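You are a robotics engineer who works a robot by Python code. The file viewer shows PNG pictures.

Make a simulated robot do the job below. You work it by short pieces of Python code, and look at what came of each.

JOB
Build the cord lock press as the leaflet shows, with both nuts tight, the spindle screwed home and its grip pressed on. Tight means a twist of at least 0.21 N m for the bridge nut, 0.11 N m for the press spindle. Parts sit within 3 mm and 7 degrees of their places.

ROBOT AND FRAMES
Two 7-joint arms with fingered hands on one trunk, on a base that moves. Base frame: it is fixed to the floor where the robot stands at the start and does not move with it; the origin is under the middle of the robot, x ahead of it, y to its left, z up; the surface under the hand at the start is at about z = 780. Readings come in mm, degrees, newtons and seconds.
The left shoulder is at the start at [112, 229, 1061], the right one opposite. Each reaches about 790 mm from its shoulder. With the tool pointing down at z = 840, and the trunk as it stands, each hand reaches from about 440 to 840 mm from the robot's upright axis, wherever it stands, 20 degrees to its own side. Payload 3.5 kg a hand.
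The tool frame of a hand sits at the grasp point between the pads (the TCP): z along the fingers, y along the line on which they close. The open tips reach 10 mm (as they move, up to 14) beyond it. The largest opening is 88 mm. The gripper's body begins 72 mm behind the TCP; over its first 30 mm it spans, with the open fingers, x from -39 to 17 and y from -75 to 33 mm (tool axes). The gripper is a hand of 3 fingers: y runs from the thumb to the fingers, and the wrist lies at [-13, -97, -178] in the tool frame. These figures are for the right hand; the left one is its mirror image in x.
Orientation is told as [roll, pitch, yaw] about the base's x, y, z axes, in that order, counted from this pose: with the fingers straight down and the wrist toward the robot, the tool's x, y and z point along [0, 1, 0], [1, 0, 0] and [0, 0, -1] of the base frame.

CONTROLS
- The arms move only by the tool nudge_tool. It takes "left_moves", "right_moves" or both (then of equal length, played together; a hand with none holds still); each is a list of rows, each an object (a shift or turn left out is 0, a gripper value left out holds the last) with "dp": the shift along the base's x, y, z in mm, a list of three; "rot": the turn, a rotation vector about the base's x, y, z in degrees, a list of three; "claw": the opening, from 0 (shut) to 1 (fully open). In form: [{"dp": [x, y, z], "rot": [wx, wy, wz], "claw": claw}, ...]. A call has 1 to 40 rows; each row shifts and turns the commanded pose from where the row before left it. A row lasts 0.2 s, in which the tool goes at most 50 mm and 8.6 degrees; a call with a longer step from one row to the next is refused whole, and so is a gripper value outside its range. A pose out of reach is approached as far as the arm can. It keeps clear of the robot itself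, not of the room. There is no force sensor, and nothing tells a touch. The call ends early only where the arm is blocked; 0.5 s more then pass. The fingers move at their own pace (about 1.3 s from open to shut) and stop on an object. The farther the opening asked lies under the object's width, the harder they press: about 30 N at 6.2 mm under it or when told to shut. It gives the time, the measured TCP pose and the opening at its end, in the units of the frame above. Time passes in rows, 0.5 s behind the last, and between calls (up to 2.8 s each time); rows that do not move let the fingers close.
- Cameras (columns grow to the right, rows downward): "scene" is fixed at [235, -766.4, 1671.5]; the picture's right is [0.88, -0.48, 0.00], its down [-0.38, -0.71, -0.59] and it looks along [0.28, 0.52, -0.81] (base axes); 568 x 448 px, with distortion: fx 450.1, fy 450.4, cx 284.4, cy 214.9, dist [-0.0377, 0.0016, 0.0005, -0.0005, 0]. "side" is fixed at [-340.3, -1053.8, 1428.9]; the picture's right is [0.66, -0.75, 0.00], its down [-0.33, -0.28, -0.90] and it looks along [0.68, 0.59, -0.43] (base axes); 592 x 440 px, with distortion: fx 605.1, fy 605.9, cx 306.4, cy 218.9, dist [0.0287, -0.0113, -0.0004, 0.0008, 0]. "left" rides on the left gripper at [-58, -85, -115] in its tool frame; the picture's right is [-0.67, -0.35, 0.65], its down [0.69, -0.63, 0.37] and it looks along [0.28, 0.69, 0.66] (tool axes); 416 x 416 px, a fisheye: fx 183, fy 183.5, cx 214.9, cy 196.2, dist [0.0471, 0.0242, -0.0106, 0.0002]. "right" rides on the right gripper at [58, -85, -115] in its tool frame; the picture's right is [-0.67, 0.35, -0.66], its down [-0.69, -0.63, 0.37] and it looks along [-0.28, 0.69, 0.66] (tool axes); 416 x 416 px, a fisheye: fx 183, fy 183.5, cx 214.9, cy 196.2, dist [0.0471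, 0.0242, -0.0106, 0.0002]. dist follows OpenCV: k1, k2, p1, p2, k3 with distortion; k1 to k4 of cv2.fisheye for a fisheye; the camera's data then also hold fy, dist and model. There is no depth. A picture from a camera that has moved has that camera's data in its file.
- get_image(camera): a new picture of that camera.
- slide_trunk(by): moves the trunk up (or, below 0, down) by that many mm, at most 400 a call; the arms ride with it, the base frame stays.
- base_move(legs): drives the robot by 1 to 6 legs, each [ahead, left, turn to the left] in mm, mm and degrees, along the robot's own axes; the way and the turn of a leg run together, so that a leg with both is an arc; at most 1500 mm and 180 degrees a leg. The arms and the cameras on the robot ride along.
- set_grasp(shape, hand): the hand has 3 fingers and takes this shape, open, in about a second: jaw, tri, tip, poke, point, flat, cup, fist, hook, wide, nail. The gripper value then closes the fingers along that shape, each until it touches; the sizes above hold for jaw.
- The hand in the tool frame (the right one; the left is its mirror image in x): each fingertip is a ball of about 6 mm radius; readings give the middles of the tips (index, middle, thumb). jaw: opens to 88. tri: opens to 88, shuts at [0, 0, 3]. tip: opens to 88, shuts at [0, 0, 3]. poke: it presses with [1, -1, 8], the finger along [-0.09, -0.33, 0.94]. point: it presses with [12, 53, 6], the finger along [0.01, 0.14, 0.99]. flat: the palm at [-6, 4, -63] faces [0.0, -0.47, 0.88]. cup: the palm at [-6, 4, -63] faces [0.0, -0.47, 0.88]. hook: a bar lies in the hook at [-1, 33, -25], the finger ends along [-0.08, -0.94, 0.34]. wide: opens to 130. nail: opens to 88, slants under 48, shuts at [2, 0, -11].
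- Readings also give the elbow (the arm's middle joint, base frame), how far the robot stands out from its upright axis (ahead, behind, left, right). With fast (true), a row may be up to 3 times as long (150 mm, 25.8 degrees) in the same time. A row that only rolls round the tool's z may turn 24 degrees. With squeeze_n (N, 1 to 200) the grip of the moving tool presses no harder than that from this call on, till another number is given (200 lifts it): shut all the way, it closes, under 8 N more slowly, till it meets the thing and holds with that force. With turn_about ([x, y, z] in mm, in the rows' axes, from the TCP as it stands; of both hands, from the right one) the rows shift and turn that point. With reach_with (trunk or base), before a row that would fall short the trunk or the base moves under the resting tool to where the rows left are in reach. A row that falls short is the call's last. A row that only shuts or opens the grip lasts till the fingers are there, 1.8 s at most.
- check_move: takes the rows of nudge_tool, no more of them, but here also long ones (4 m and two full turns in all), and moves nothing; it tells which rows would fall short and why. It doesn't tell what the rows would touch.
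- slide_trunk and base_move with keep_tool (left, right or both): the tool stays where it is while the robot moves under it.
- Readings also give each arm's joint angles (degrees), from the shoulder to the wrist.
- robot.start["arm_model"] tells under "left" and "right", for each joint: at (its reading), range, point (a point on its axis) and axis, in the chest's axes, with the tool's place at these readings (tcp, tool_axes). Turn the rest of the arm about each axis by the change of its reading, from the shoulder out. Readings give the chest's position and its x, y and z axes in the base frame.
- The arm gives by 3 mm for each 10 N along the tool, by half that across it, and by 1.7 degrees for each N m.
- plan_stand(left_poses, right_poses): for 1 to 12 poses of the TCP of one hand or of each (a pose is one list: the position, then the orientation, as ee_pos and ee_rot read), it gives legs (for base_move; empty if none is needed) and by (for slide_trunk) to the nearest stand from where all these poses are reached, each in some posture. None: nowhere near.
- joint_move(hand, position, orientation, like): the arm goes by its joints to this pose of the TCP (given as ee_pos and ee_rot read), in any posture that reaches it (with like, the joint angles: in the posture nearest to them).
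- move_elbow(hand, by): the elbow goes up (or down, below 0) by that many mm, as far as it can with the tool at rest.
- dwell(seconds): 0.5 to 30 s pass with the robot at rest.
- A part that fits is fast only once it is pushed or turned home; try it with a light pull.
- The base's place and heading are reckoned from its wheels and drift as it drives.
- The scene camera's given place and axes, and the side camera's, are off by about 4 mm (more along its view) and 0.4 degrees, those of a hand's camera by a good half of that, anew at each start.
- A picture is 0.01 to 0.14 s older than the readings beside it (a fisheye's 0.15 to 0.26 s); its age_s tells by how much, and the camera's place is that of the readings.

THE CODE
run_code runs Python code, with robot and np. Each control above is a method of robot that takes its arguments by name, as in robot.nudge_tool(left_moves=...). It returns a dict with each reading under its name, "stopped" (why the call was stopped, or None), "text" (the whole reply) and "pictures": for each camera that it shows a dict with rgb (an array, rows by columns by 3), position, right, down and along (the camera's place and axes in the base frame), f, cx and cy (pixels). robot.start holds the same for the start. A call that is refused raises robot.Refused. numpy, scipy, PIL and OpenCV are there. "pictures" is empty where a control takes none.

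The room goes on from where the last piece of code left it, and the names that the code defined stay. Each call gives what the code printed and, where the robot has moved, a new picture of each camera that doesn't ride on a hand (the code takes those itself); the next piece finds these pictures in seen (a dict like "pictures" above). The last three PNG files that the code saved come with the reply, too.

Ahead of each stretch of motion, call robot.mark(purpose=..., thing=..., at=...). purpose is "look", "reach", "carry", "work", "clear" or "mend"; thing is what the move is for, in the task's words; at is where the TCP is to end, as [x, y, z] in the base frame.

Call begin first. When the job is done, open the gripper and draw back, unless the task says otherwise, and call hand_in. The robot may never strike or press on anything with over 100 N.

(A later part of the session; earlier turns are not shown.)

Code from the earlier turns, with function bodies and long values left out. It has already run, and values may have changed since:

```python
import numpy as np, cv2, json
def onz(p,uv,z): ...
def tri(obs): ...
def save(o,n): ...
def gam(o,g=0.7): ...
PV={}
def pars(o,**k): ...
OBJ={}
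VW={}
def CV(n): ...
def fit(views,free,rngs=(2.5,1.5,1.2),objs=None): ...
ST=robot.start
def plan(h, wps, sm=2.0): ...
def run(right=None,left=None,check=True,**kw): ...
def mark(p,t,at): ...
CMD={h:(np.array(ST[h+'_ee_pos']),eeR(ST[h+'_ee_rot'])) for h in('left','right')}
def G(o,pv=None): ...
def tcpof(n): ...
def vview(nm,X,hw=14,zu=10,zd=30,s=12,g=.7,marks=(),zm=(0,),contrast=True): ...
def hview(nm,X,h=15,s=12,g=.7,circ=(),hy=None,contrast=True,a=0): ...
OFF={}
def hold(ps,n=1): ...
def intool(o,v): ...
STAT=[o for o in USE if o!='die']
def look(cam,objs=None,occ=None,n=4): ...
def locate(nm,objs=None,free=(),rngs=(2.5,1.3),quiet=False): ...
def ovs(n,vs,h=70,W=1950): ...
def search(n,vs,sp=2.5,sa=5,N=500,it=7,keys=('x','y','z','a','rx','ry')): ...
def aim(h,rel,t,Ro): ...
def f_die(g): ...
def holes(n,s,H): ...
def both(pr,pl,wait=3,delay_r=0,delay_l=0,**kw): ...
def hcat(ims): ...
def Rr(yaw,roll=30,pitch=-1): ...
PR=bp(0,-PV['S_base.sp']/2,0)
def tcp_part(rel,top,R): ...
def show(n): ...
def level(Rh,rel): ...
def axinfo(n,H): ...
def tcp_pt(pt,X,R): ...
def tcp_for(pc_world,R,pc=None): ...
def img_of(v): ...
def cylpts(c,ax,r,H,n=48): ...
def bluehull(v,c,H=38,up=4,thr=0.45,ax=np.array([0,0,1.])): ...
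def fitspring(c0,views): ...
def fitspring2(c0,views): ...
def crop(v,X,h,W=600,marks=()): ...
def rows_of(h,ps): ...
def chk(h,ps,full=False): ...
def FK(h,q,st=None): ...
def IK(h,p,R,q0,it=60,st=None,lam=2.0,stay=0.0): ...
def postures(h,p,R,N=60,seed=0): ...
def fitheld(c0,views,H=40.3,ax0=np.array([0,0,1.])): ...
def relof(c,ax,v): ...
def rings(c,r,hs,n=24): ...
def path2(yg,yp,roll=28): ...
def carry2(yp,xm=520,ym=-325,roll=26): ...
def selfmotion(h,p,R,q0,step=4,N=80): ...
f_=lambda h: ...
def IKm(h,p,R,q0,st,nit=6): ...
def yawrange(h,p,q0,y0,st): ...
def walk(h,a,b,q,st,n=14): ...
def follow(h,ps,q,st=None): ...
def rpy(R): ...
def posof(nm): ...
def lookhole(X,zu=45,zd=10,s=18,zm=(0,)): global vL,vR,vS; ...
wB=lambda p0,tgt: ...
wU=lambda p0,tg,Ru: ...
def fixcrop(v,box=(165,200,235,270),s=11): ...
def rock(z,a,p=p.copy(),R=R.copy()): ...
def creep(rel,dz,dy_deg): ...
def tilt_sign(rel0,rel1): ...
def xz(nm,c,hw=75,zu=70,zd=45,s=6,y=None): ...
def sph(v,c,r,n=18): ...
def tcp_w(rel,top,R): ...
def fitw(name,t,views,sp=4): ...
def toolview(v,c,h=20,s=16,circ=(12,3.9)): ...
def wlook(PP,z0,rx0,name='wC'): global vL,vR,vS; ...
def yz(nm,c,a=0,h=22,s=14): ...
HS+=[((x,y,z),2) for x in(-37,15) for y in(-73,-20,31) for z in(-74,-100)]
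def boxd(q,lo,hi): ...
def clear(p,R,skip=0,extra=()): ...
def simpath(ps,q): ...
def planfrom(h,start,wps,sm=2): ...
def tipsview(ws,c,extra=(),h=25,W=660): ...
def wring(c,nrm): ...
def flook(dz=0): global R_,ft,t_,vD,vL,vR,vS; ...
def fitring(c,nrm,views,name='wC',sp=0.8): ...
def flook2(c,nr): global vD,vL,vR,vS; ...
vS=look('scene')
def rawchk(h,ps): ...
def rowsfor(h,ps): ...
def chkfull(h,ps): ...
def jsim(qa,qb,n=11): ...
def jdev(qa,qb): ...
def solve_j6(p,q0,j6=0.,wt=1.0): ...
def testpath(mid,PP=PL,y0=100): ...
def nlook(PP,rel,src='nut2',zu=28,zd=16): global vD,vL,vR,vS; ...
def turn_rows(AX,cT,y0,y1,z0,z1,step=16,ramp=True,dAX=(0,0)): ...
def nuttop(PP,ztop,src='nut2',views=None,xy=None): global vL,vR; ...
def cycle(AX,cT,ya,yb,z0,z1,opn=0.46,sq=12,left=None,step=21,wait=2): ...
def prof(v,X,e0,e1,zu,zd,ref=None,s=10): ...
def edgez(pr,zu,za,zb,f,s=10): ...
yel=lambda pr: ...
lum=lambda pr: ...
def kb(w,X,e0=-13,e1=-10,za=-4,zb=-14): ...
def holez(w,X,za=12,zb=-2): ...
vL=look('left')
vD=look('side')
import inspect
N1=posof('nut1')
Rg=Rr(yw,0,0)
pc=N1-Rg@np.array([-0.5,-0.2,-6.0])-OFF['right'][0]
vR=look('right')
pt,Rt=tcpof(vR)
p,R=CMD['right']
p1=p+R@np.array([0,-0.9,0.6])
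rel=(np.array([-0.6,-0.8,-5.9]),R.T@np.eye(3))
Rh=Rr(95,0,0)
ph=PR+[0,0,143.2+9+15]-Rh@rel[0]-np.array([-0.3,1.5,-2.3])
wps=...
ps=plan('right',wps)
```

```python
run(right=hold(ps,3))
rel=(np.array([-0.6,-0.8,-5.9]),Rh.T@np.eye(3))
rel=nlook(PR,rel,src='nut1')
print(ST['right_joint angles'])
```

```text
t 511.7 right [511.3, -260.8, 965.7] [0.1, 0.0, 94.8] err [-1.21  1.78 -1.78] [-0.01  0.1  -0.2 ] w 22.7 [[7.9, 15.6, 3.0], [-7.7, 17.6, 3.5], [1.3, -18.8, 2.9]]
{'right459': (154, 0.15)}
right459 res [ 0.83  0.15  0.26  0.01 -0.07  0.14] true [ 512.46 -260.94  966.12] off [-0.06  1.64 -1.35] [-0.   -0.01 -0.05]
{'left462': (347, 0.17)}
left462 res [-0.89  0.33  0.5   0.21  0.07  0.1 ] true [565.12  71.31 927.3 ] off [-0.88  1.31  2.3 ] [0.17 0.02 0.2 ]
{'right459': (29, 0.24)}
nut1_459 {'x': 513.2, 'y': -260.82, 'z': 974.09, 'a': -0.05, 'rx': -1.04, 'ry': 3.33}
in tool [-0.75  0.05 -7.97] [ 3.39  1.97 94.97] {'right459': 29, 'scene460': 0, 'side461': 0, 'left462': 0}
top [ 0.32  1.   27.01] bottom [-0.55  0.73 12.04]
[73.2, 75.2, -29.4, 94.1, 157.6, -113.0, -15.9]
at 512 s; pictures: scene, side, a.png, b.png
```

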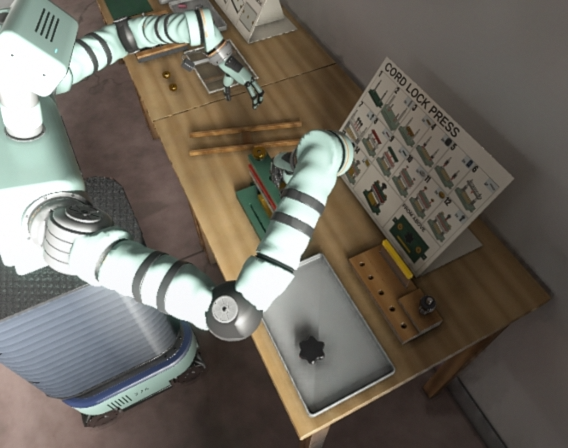

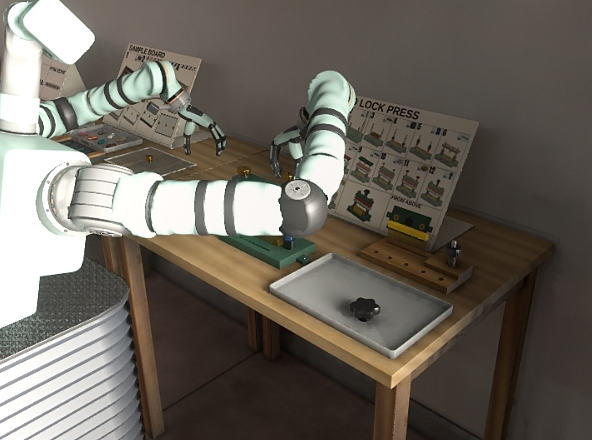

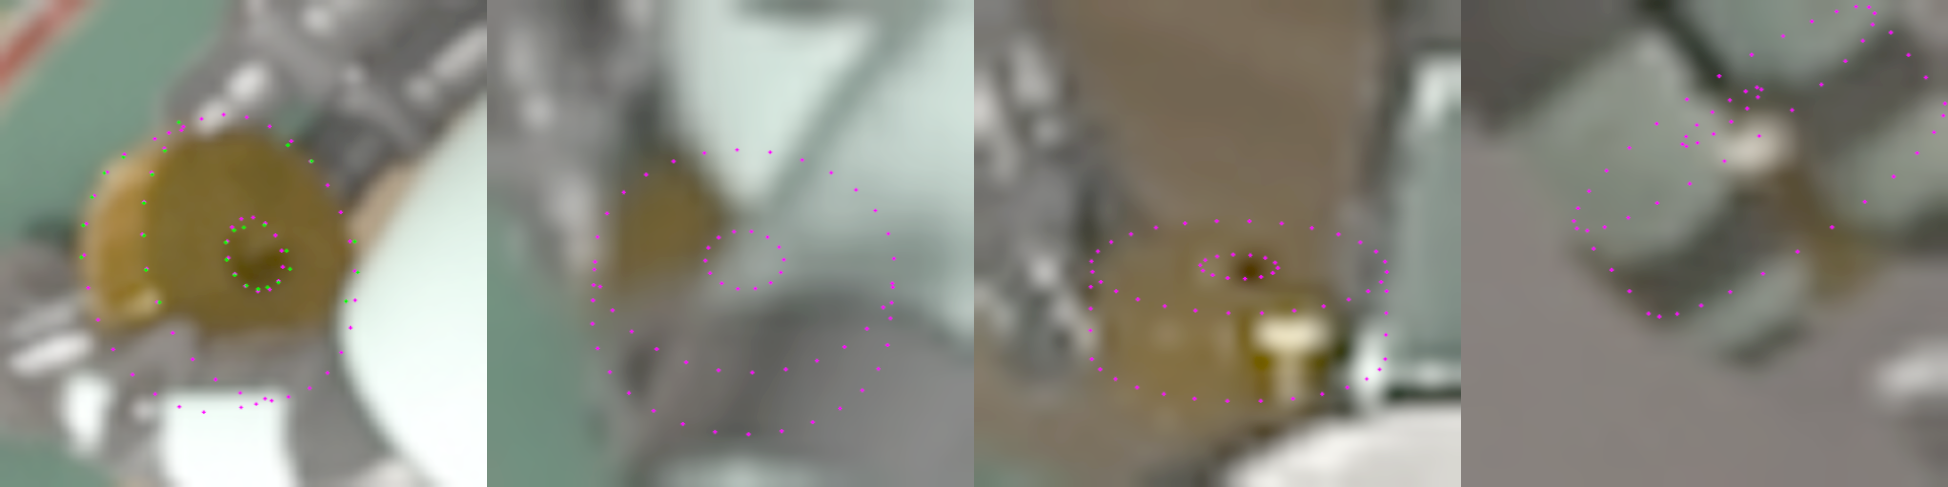

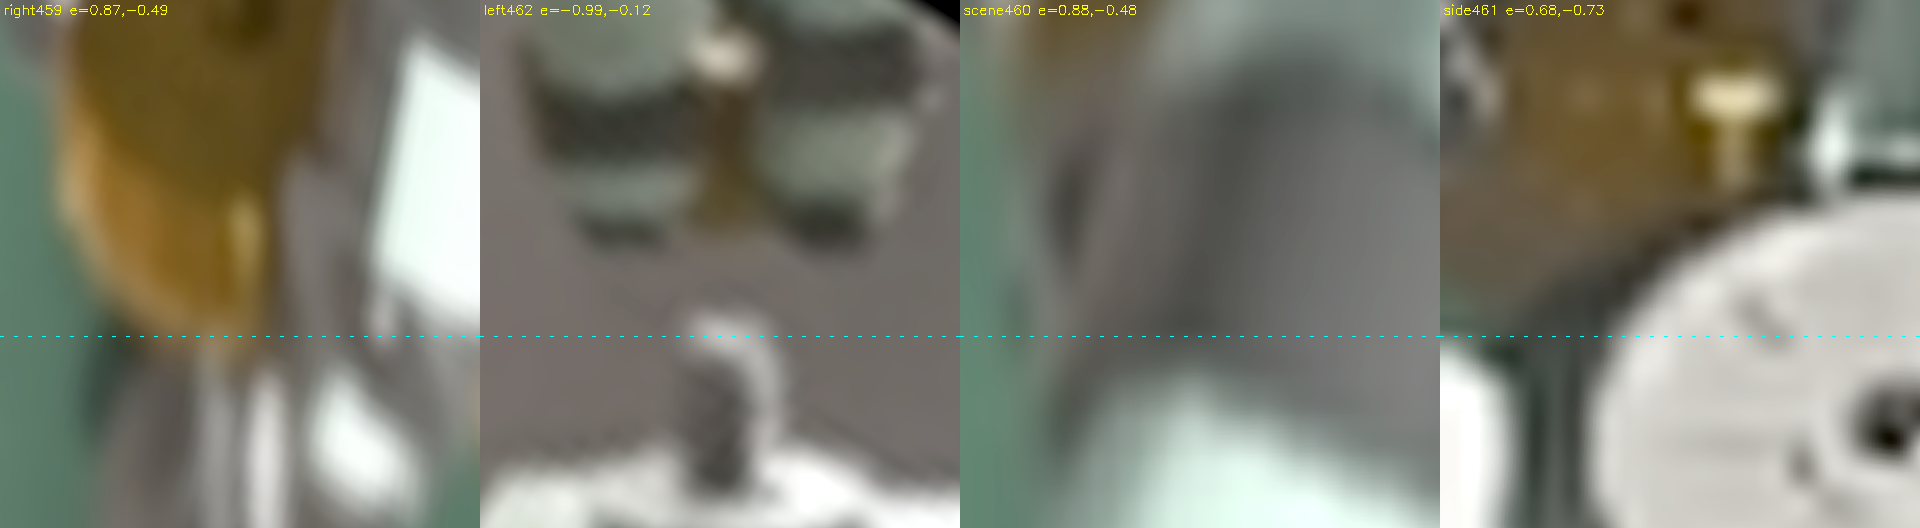

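```python
ns=[k for k in OBJ if k.startswith('nut2_')]; print(ns)
for k in ns:
    v='right'+k.split('_')[1]
    if v in VW:
        r_=intool(k,v); print(k,r_[0],np.round(r_[1][:,2],3),VW[v].get('st',{}).get('right_grip_width') if isinstance(VW[v].get('st'),dict) else VW[v].keys())
print(rel[0],rel[1][:,2])
def tv(v): return cv2.resize(gam(img_of(v)[150:290,140:280],.7),(700,700),interpolation=cv2.INTER_CUBIC)
save(hcat([tv('right'+ns[0].split('_')[1]),tv(vR)]),'a.png')
```

```text
['nut2_404', 'nut2_407', 'nut2_411', 'nut2_415', 'nut2_419', 'nut2_423']
nut2_404 [-2.2  -0.53 -4.85] [-0.02  0.03 -1.  ] 19.8
nut2_407 [-3.35 -0.99 -5.01] [-0.02  0.08 -1.  ] 19.4
nut2_411 [-2.92 -0.48 -4.75] [-0.07  0.02 -1.  ] 19.4
nut2_415 [-2.62 -1.01 -5.3 ] [-0.05  0.01 -1.  ] 19.9
nut2_419 [-2.63 -0.94 -5.8 ] [-0.07 -0.   -1.  ] 20.6
nut2_423 [-3.03 -1.52 -6.98] [ 0.    0.01 -1.  ] 20.9
[-0.75  0.05 -7.97] [-0.06  0.01 -1.  ]
at 512 s; pictures: a.png
```

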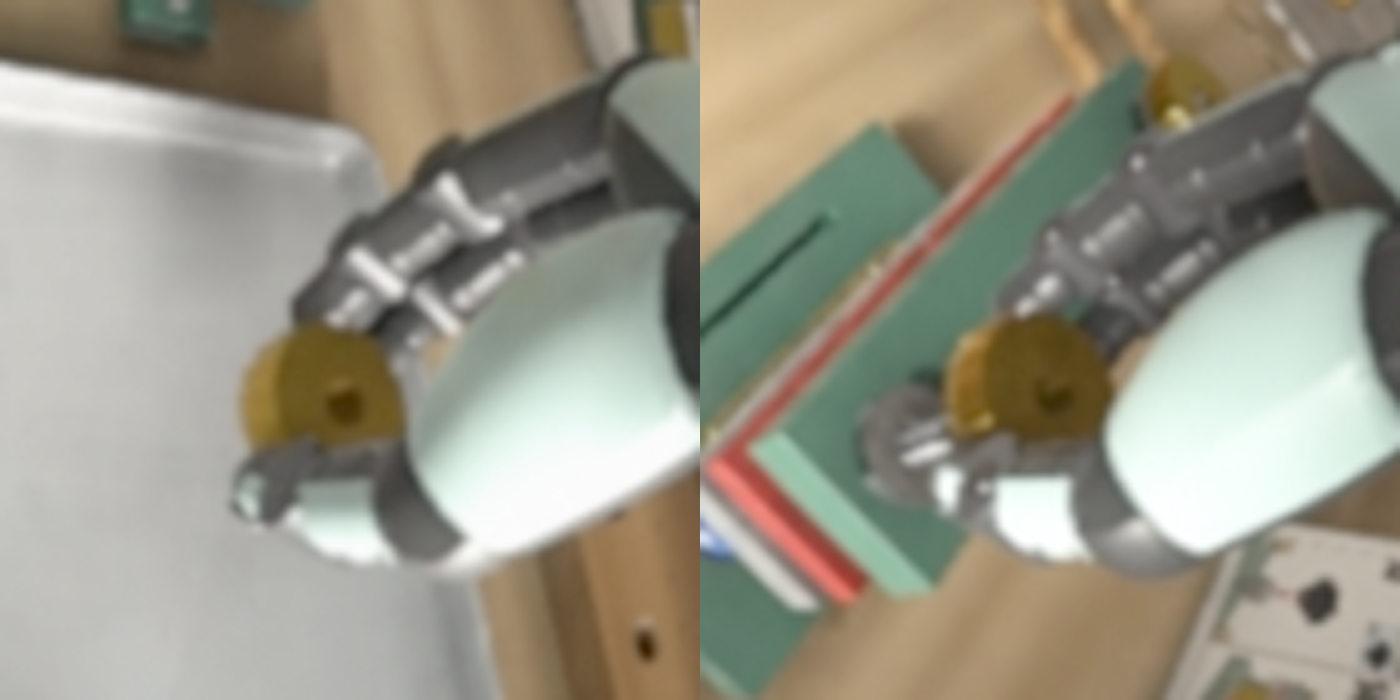

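```python
sv=[k for k in VW if k.startswith('side')][-6:]; print(sv)
X=PR+[0,0,143.2]
save(hcat([vview(w,X,hw=20,zu=36,zd=20,s=10,marks=(-4,4)) for w in sv[-4:]]),'a.png')
save(hcat([vview(w,X,hw=22,zu=40,zd=20,s=14,marks=(-14.5,0,14.5),zm=(0,12,27)) for w in (vD,vL)]),'b.png')
```

```text
['side440', 'side443', 'side446', 'side453', 'side456', 'side461']
at 512 s; pictures: a.png, b.png
```

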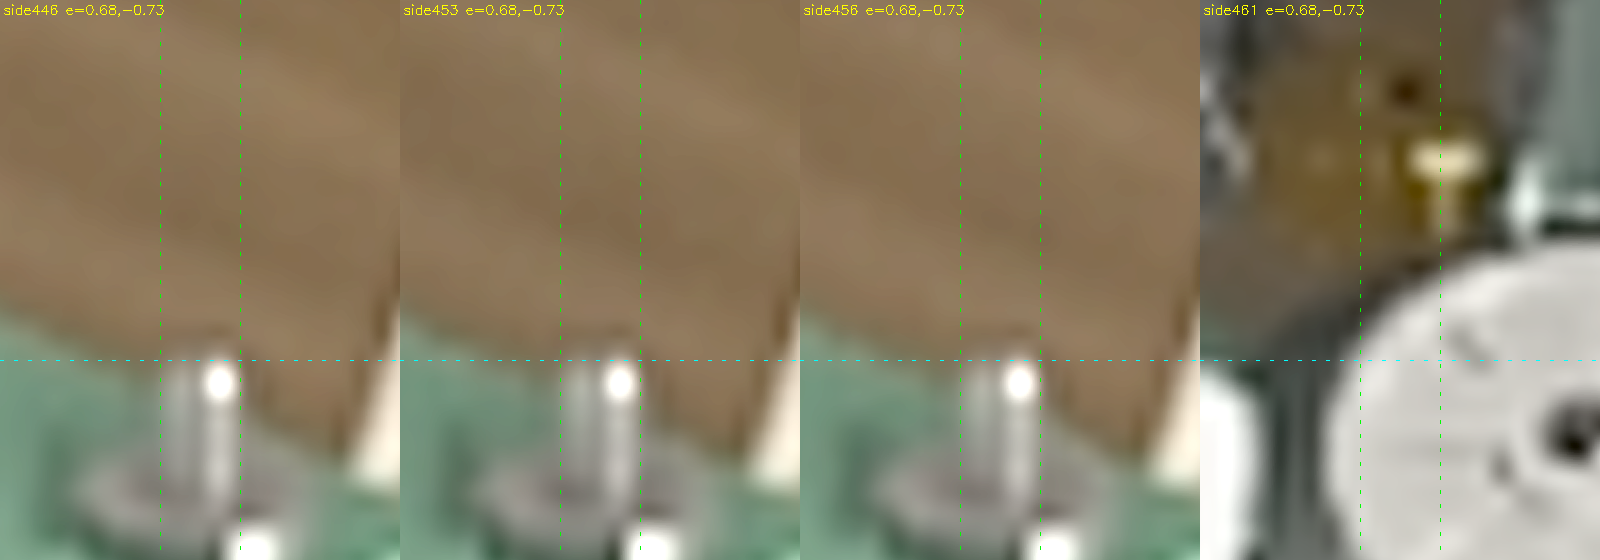

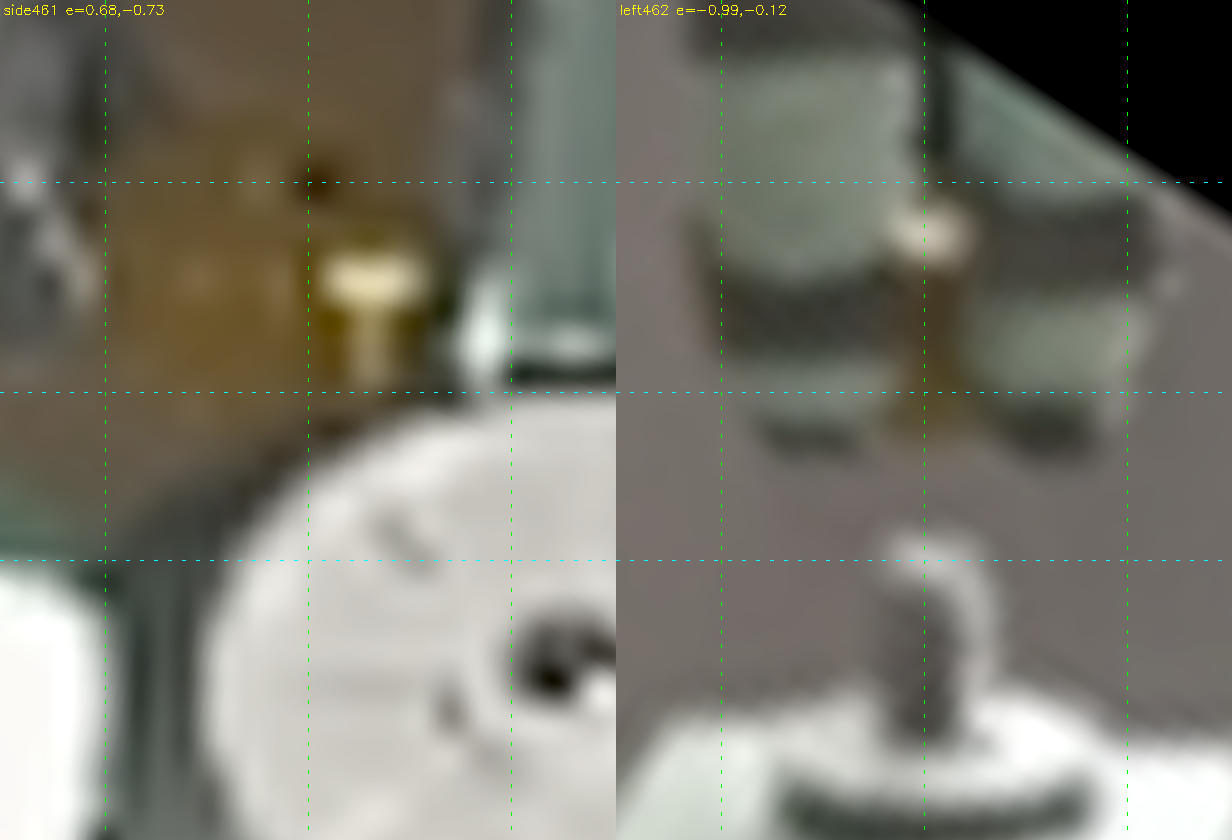

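```python
p,R=CMD['right']
q=p+[0.2,-0.8,0]
ps=[[q+[0,0,-dz],R,None] for dz in (3,6.5,9,11,13,15,17,18.5)]
run(right=hold(ps,3))
rel=nlook(PR,rel,src='nut1')
```

```text
t 514.4 right [511.1, -261.3, 949.5] [0.1, 0.0, 94.8] err [-1.61  2.08  0.52] [-0.01  0.1  -0.2 ] w 12.8 [[7.0, 7.6, 1.9], [-8.1, 7.5, 0.9], [0.5, -5.4, 0.3]]
{'right463': (154, 0.18)}
right463 res [ 0.46  0.51  0.73 -0.03 -0.12  0.14] true [ 512.06 -261.64  949.6 ] off [-0.65  1.74  0.62] [-0.01 -0.04 -0.04]
{'left466': (340, 0.17)}
left466 res [-0.34  0.31  0.62  0.18  0.03  0.05] true [564.95  70.72 927.39] off [-1.05  0.72  2.39] [0.19 0.01 0.2 ]
{'right463': (12, 0.34), 'left466': (1, 0.09)}
nut1_463 {'x': 510.66, 'y': -260.97, 'z': 959.0, 'a': -0.07, 'rx': 0.6, 'ry': 2.16}
in tool [ 1.33  0.78 -9.4 ] [ 1.16  2.29 95.02] {'right463': 12, 'scene464': 0, 'side465': 0, 'left466': 1}
top [-2.22  0.85 11.92] bottom [-2.79  1.01 -3.07]
at 518 s; pictures: scene, side, a.png, b.png
```

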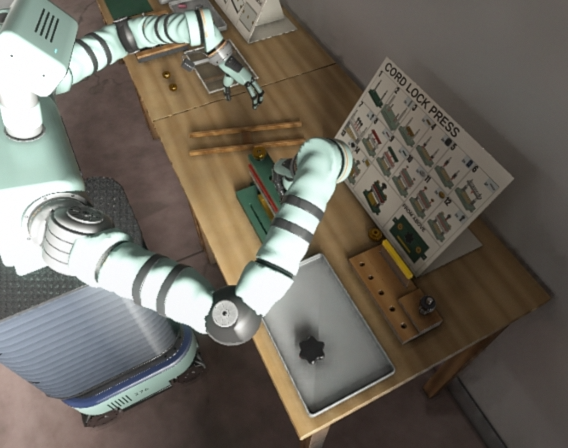

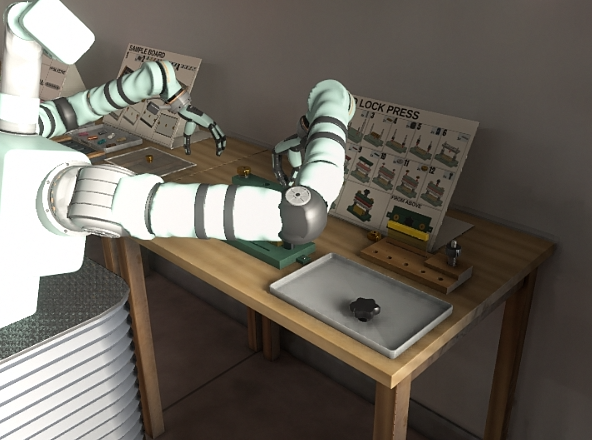

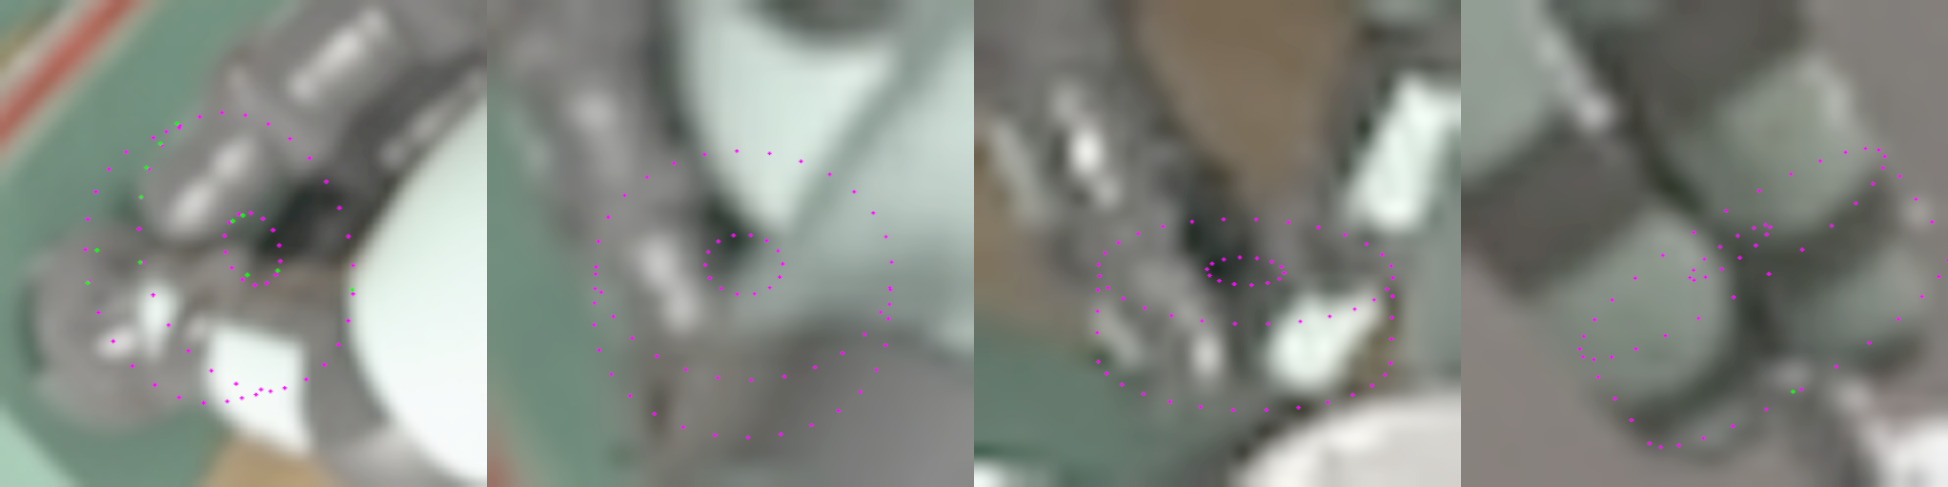

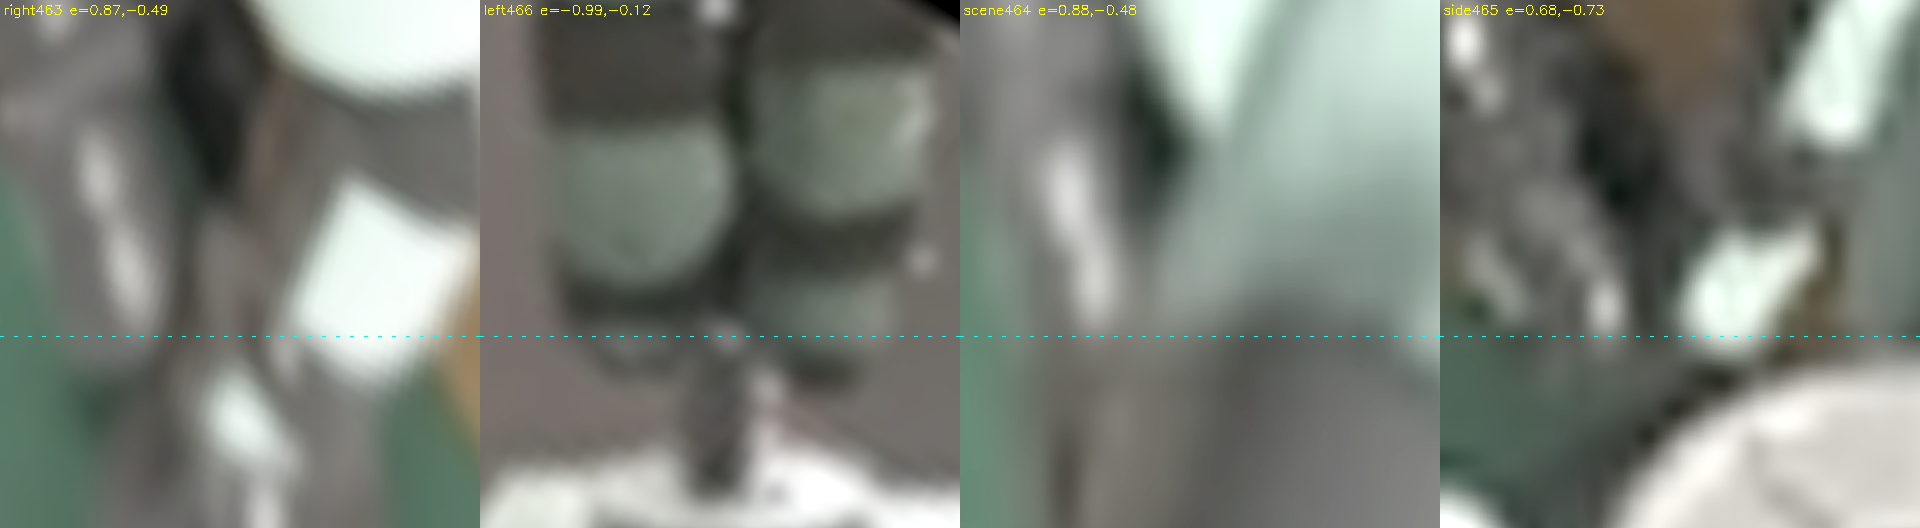

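```python
Xn=tri([(vS,(375,234)),(vD,(374,236))]) if False else None
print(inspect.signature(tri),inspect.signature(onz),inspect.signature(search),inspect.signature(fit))
Xn=onz(CV(vS),np.array([375,234.]),793); print(Xn)
Xn=np.array(Xn).reshape(-1)[:3]
save(hcat([crop(w,Xn,70,620) for w in (vS,vD,vR)]),'a.png')
save(hcat([cv2.resize(gam(img_of(w),.7),(832,832),interpolation=cv2.INTER_CUBIC) for w in (vR,vL)]),'b.png')
```

```text
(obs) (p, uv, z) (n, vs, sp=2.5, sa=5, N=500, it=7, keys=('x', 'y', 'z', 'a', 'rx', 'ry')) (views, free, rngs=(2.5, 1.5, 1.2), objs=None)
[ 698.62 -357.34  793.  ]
at 518 s; pictures: a.png, b.png
```

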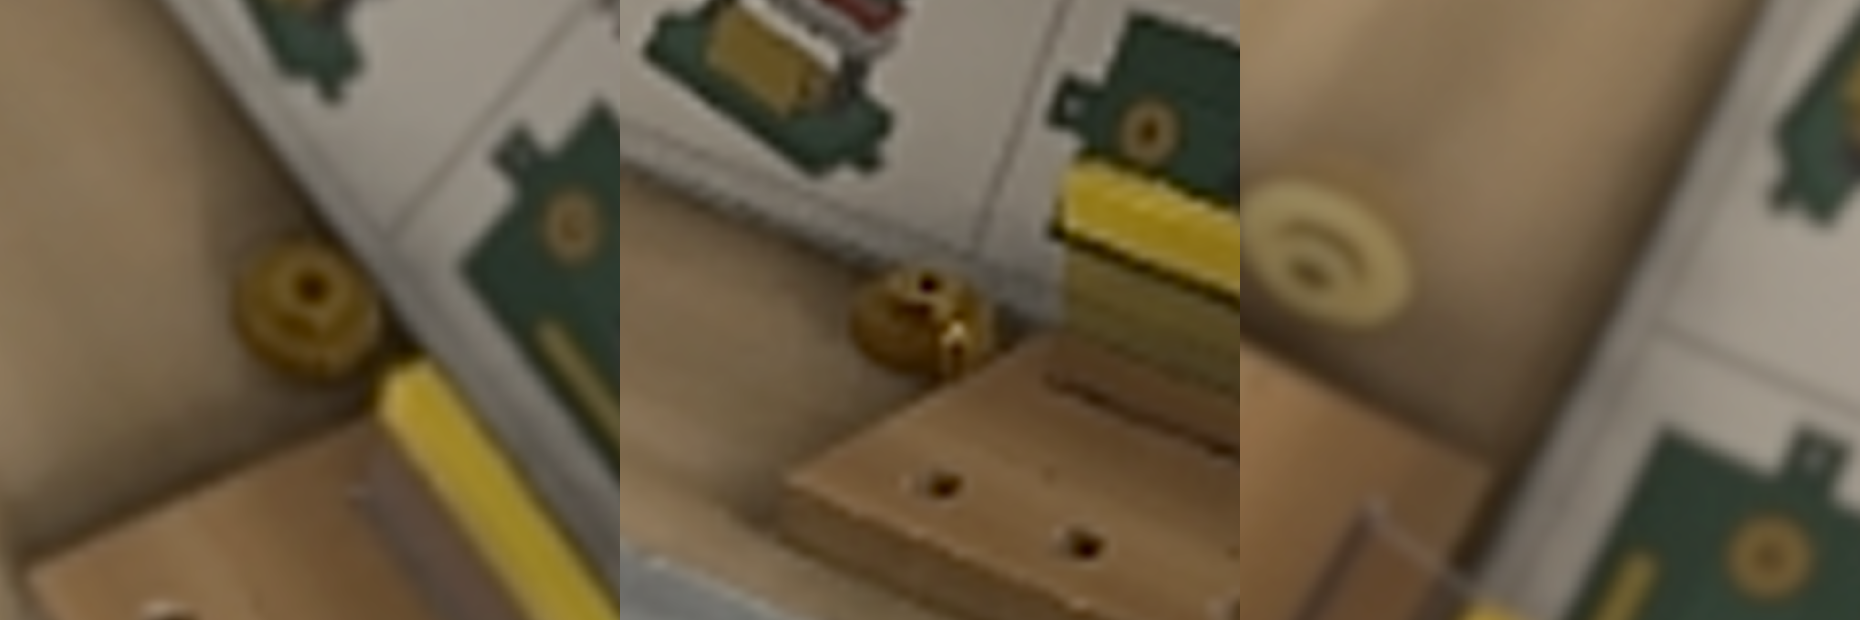

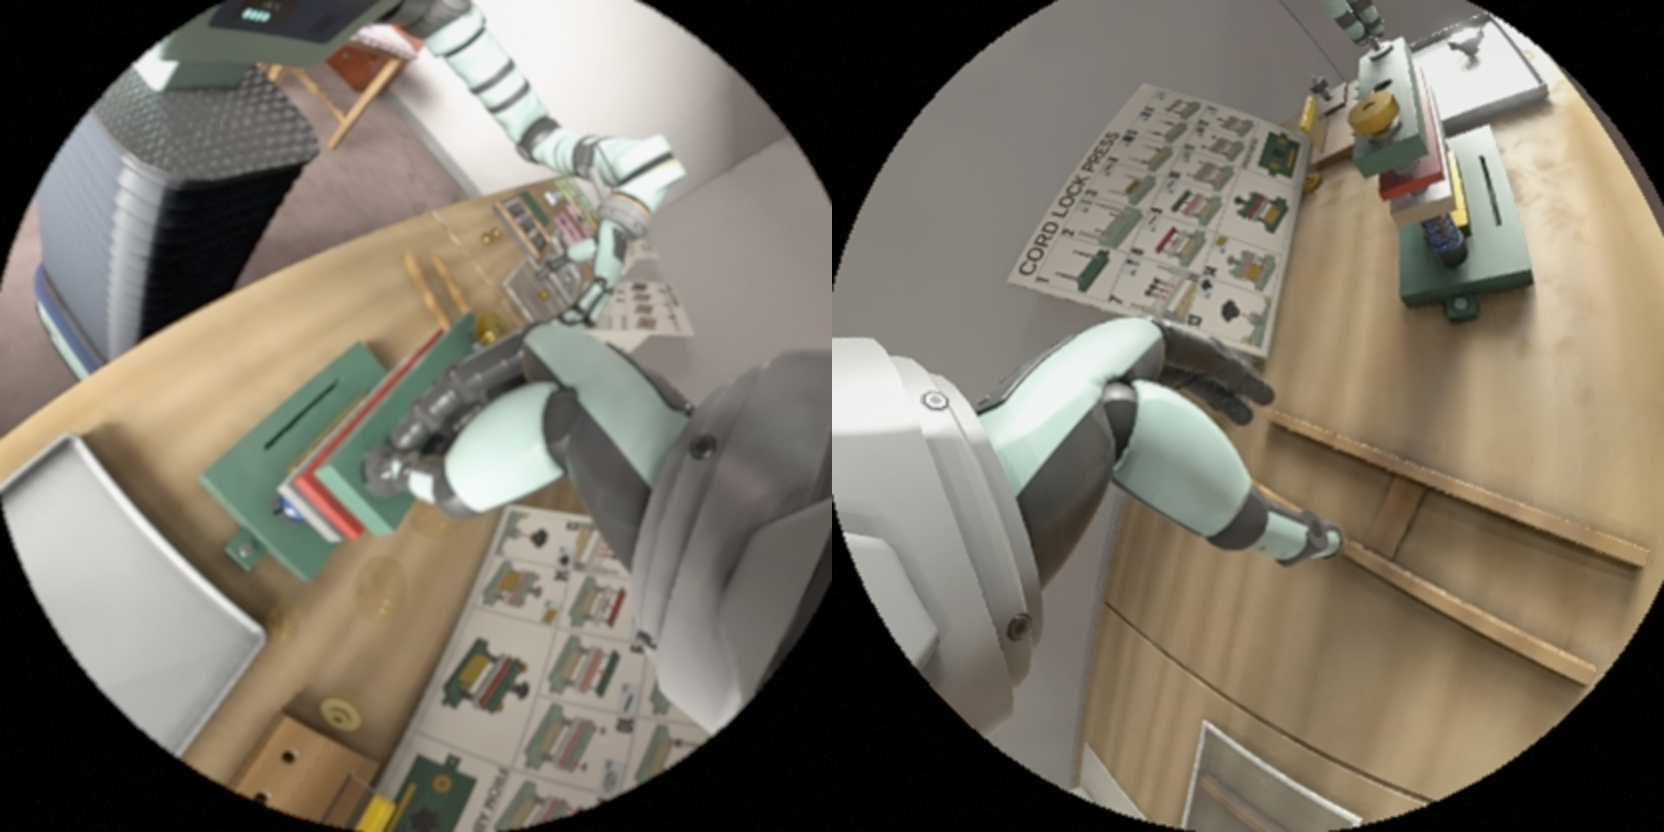

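```python
vR=look('right'); locate(vR); vL=look('left'); locate(vL); vS=look('scene'); vD=look('side')
print({k:round(v,2) for k,v in PV.items() if k.startswith('S_nut')})
print(G('blk'), {k:round(v,2) for k,v in PV.items() if k.startswith('S_blk') or k.startswith('blk')}, OBJ['blk'])
save(hcat([crop(w,Xn,70,480) for w in (vS,vD,vR,vL)]),'a.png')
save(hcat([hview(w,[Xn[0]-15,Xn[1]-10,783.3],70,4.5) for w in (vS,vR)]+[hview(vR,[Xn[0]-15,Xn[1]-10,803.3],70,4.5)]),'b.png')
```

```text
{'right467': (156, 0.18)}
right467 res [ 0.62 -0.19  0.7  -0.06 -0.13  0.13] true [ 512.22 -262.29  949.62] off [-0.49  1.09  0.64] [-0.05 -0.05 -0.05]
{'left468': (341, 0.17)}
left468 res [-0.35  0.31  0.63  0.18  0.03  0.06] true [564.94  70.73 927.39] off [-1.06  0.73  2.39] [0.19 0.01 0.2 ]
{'S_nut.r': np.float64(14.95), 'S_nut.H': np.float64(9.26), 'S_nut.ri': np.float64(3.92)}
{'x': np.float64(601.8548051336727), 'y': np.float64(-385.4140923098875), 'z': np.float64(801.7585576624112), 'a': np.float64(-2.4384845414511944)} {'blk.x': np.float64(601.85), 'blk.y': np.float64(-385.41), 'blk.z': np.float64(801.76), 'blk.a': np.float64(-2.44), 'S_blk.W': np.float64(92.0), 'S_blk.L': np.float64(211.0), 'S_blk.H': np.float64(15.0)} (<function <lambda> at 0x7fdc6f57a0c0>, 'S_blk')
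at 524 s; pictures: a.png, b.png
```

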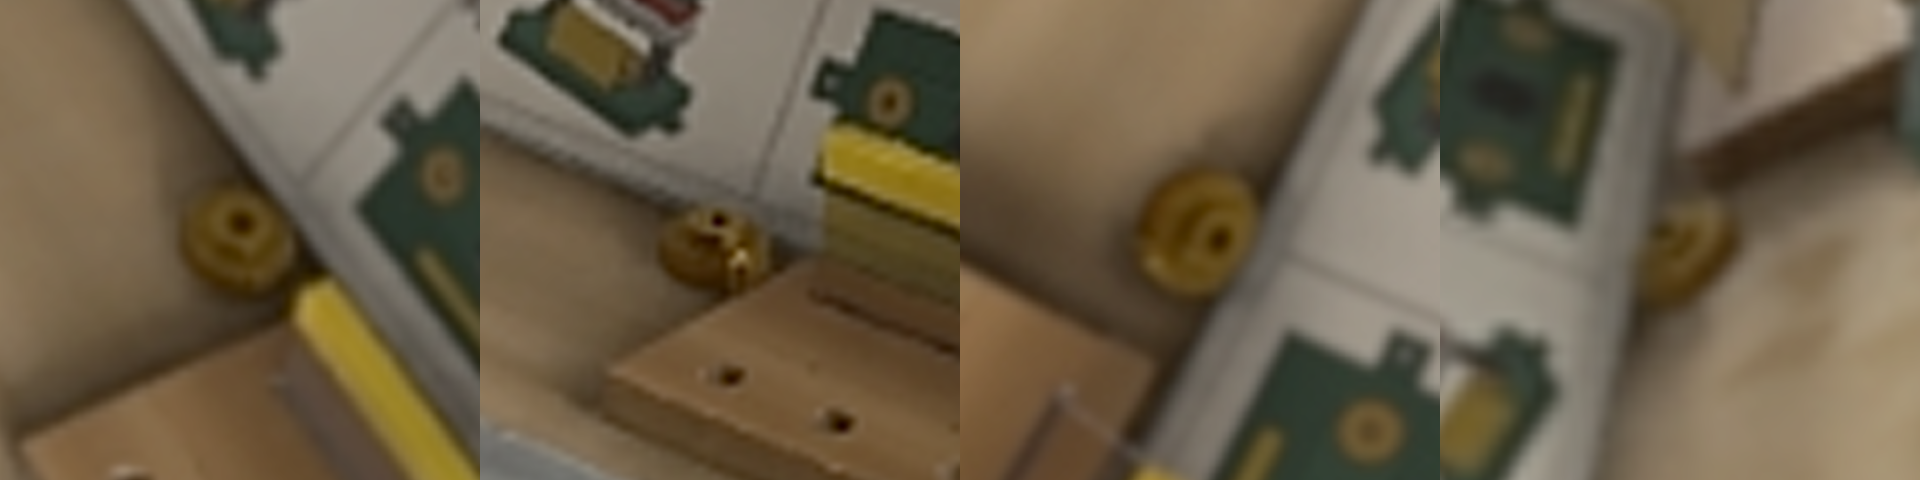

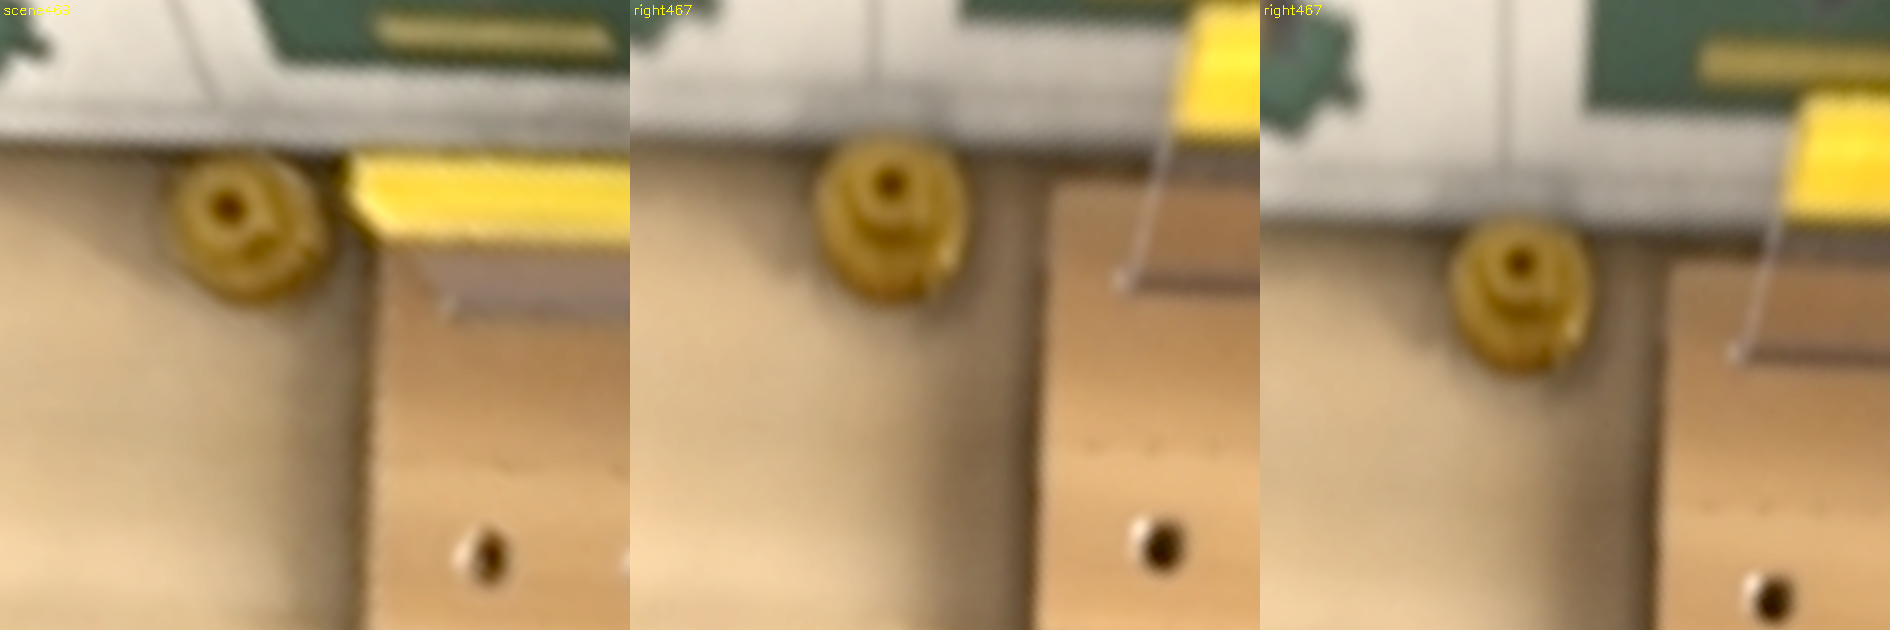

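```python
def f_nutU(g):
    return [('cyl',0,0,g['r'],-g['Ht'],-g['Hc'],dict(bot=1,ns=3,nc=28)),('cyl',0,0,g['rc'],-g['Hc'],0,dict(bot=0,ns=2,nc=18)),('hole',0,0,g['ri'],0,dict(nc=12))]
pars('S_nutU',r=(14.95,0.05),Ht=(15,0.5),Hc=(5.7,0.7),rc=(9,1),ri=(3.92,0.05))
OBJ['nutU']=(f_nutU,'S_nutU'); pars('nutU',x=(699,3),y=(-357,3),z=(798.3,1.5))
ws=[vS,vD,vR,vL]
for w in ws: VW[w]['objs']=VW[w]['objs']+['nutU']
fit(ws,['nutU','S_nutU'],(2.5,1.5,1.0),['nutU']); show('nutU'); show('S_nutU')
save(gam(ovs('nutU',ws,28),.7),'a.png')
for a,b in (((388,58),(331,90)),((513,179),(478,121))):
    print(tri([(CV(vS),np.array(a,float)),(CV(vD),np.array(b,float))]))
print(HS)
```

```text
{'scene469': (79, 0.24), 'side470': (64, 0.2), 'right467': (74, 0.33), 'left468': (70, 0.29)}
nutU {'x': 699.59, 'y': -355.32, 'z': 798.47}
S_nutU {'r': 14.98, 'Ht': 15.05, 'Hc': 6.06, 'rc': 8.75, 'ri': 3.9}
(array([ 877.75,  -83.75, 1047.81]), [array([-1.33, -0.83]), array([1.34, 0.48])])
(array([ 856.41, -501.2 , 1051.92]), [array([-0.49, -0.21]), array([0.45, 0.02])])
[((0.5, 6, 0), 5), ((2, 18, -12), 6), ((5, 35, -30), 7), ((12, 45, -60), 10), ((-8, 15, -25), 6), ((-10, 33, -28), 7), ((-13, 45, -60), 10), ((0, -7, -1), 5), ((0, -14, -16), 7), ((-2, -25, -38), 10), ((-5, -33, -60), 18), ((-8, -45, -85), 25), ((-13, -60, -125), 42), ((-13, -97, -178), 48), ((61, -92, -122), 17), ((-37, -73, -74), 2), ((-37, -73, -100), 2), ((-37, -20, -74), 2), ((-37, -20, -100), 2), ((-37, 31, -74), 2), ((-37, 31, -100), 2), ((15, -73, -74), 2), ((15, -73, -100), 2), ((15, -20, -74), 2), ((15, -20, -100), 2), ((15, 31, -74), 2), ((15, 31, -100), 2)]
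at 524 s; pictures: a.png
```

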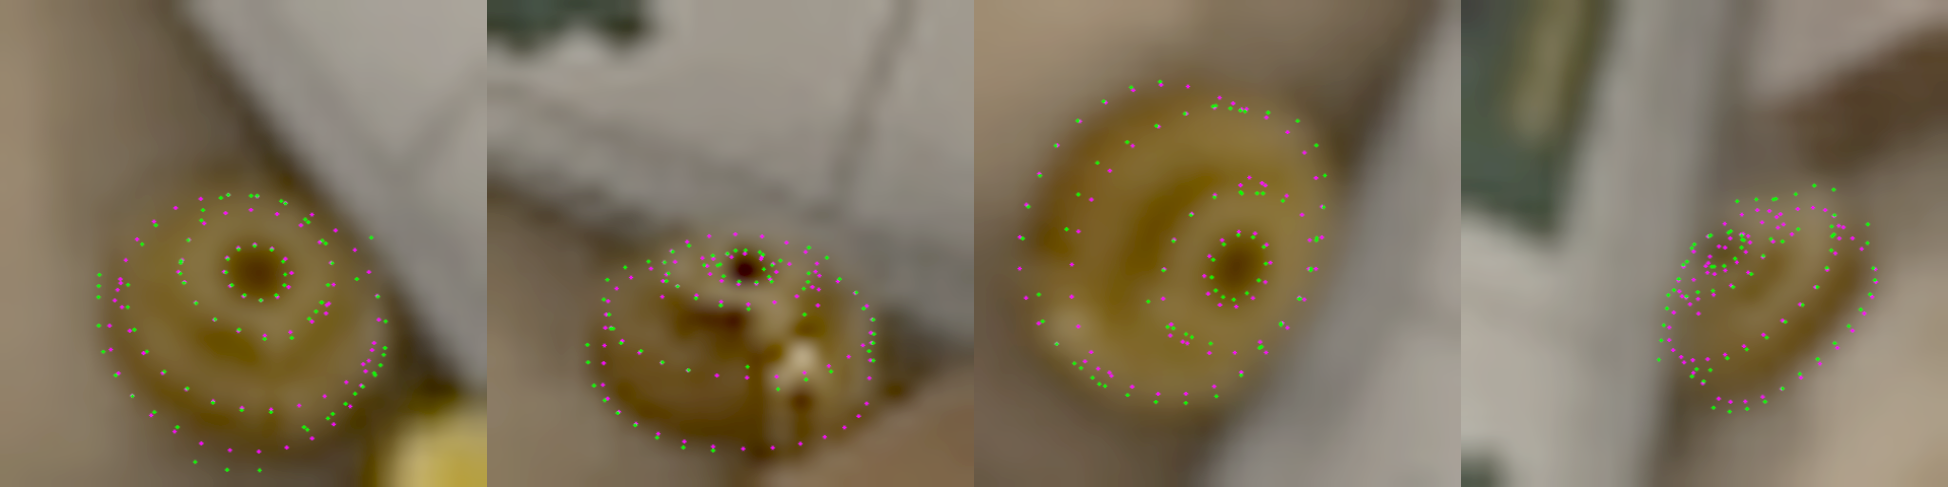

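```python
NU=posof('nutU'); p,R=CMD['right']
print(p,rpy(R))
LN=np.array([-0.874,0,0.486]); LP=np.array([716,-355,783.3])
def clr2(p,R,opn=10):
    out={'leaf':1e9,'guard':1e9,'blk':1e9}
    for (c,r_) in HS:
        c=np.array(c,float)
        if c[2]>-70: c[1]+=np.sign(c[1])*opn*(1+c[2]/80)
        X=p+R@c
        out['leaf']=min(out['leaf'],(X-LP)@LN-r_)
        out['guard']=min(out['guard'],boxd(X,(668,-506,790),(683,-404,852))-r_)
        out['blk']=min(out['blk'],boxd(X,(596,-600,780),(694,-388.5,801.8))-r_)
    return {k:round(v,1) for k,v in out.items()},clear(p,R,skip=1)
for yw in (-50,-60,-70,-80):
    Rg=Rr(yw,0,0); pg=NU+[0,0,0.5]
    wps=[(p+[0,0,28],Rr(90,0,0),14,0.36),(np.array([600,-310,975.]),Rr(10,0,0),30,0.36),(pg+[-25,8,95],Rr(yw+12,0,0),30,0.36),(pg+[0,0,28],Rg,20,0.36)]
    ps=plan('right',wps)
    print(yw,len(ps),min(clear(a,b)[0] for a,b,c in ps[3:]),clr2(pg,Rg))
    print(chkfull('right',ps+[[pg,Rg,None]]))
    sp_=simpath(ps+[[pg,Rg,None]],np.array(ST['right_joint angles'])); print(np.round(sp_[-1][0]),max(s[1] for s in sp_),np.round(sp_[-1][2][3]))
print(robot.start['arm_model']['right']['range'],robot.start['arm_model']['left']['range'])
```

```text
[ 512.71 -263.38  948.98] [0.0, 0.0, 95.0]
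-50 25 24.8 ({'leaf': np.float64(3.0), 'guard': np.float64(20.5), 'blk': np.float64(21.7)}, (np.float64(11.7), 'table', (0, -7, -1)))
every row is in reach
right fingertips at the last pose, as now bent (base frame): [[706.0, -354.0, 796.0], [695.0, -362.0, 797.0], [696.0, -350.0, 797.0]]
[ 82.  56. -61.  69.  75. -98. 113.] 0.10742466962835806 [ 365. -404.  994.]
-60 26 24.9 ({'leaf': np.float64(7.7), 'guard': np.float64(19.2), 'blk': np.float64(19.1)}, (np.float64(11.7), 'table', (0, -7, -1)))
every row is in reach
right fingertips at the last pose, as now bent (base frame): [[706.0, -355.0, 796.0], [693.0, -361.0, 797.0], [697.0, -350.0, 797.0]]
[  84.   53.  -64.   64.   79. -104.  124.] 0.11287801786409091 [ 376. -388.  998.]
-70 28 24.8 ({'leaf': np.float64(11.8), 'guard': np.float64(11.8), 'blk': np.float64(14.9)}, (np.float64(11.7), 'table', (0, -7, -1)))
every row is in reach
right fingertips at the last pose, as now bent (base frame): [[705.0, -356.0, 796.0], [692.0, -360.0, 797.0], [698.0, -349.0, 797.0]]
[  87.   50.  -66.   58.   83. -110.  133.] 0.10323886661899451 [ 387. -369. 1002.]
-80 29 24.9 ({'leaf': np.float64(14.1), 'guard': np.float64(3.9), 'blk': np.float64(10.9)}, (np.float64(11.7), 'table', (0, -7, -1)))
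every row is in reach
right fingertips at the last pose, as now bent (base frame): [[705.0, -357.0, 796.0], [691.0, -358.0, 797.0], [699.0, -349.0, 797.0]]
[  90.   46.  -69.   50.   88. -114.  142.] 0.10817333305340071 [ 397. -347. 1006.]
[[-66.0, 170.0], [-23.0, 147.0], [-147.0, 147.0], [2.0, 144.0], [-164.0, 164.0], [-164.0, 164.0], [-172.0, 172.0]] [[-66.0, 170.0], [-23.0, 147.0], [-147.0, 147.0], [2.0, 144.0], [-164.0, 164.0], [-164.0, 164.0], [-172.0, 172.0]]
at 527 s; pictures: scene, side
```

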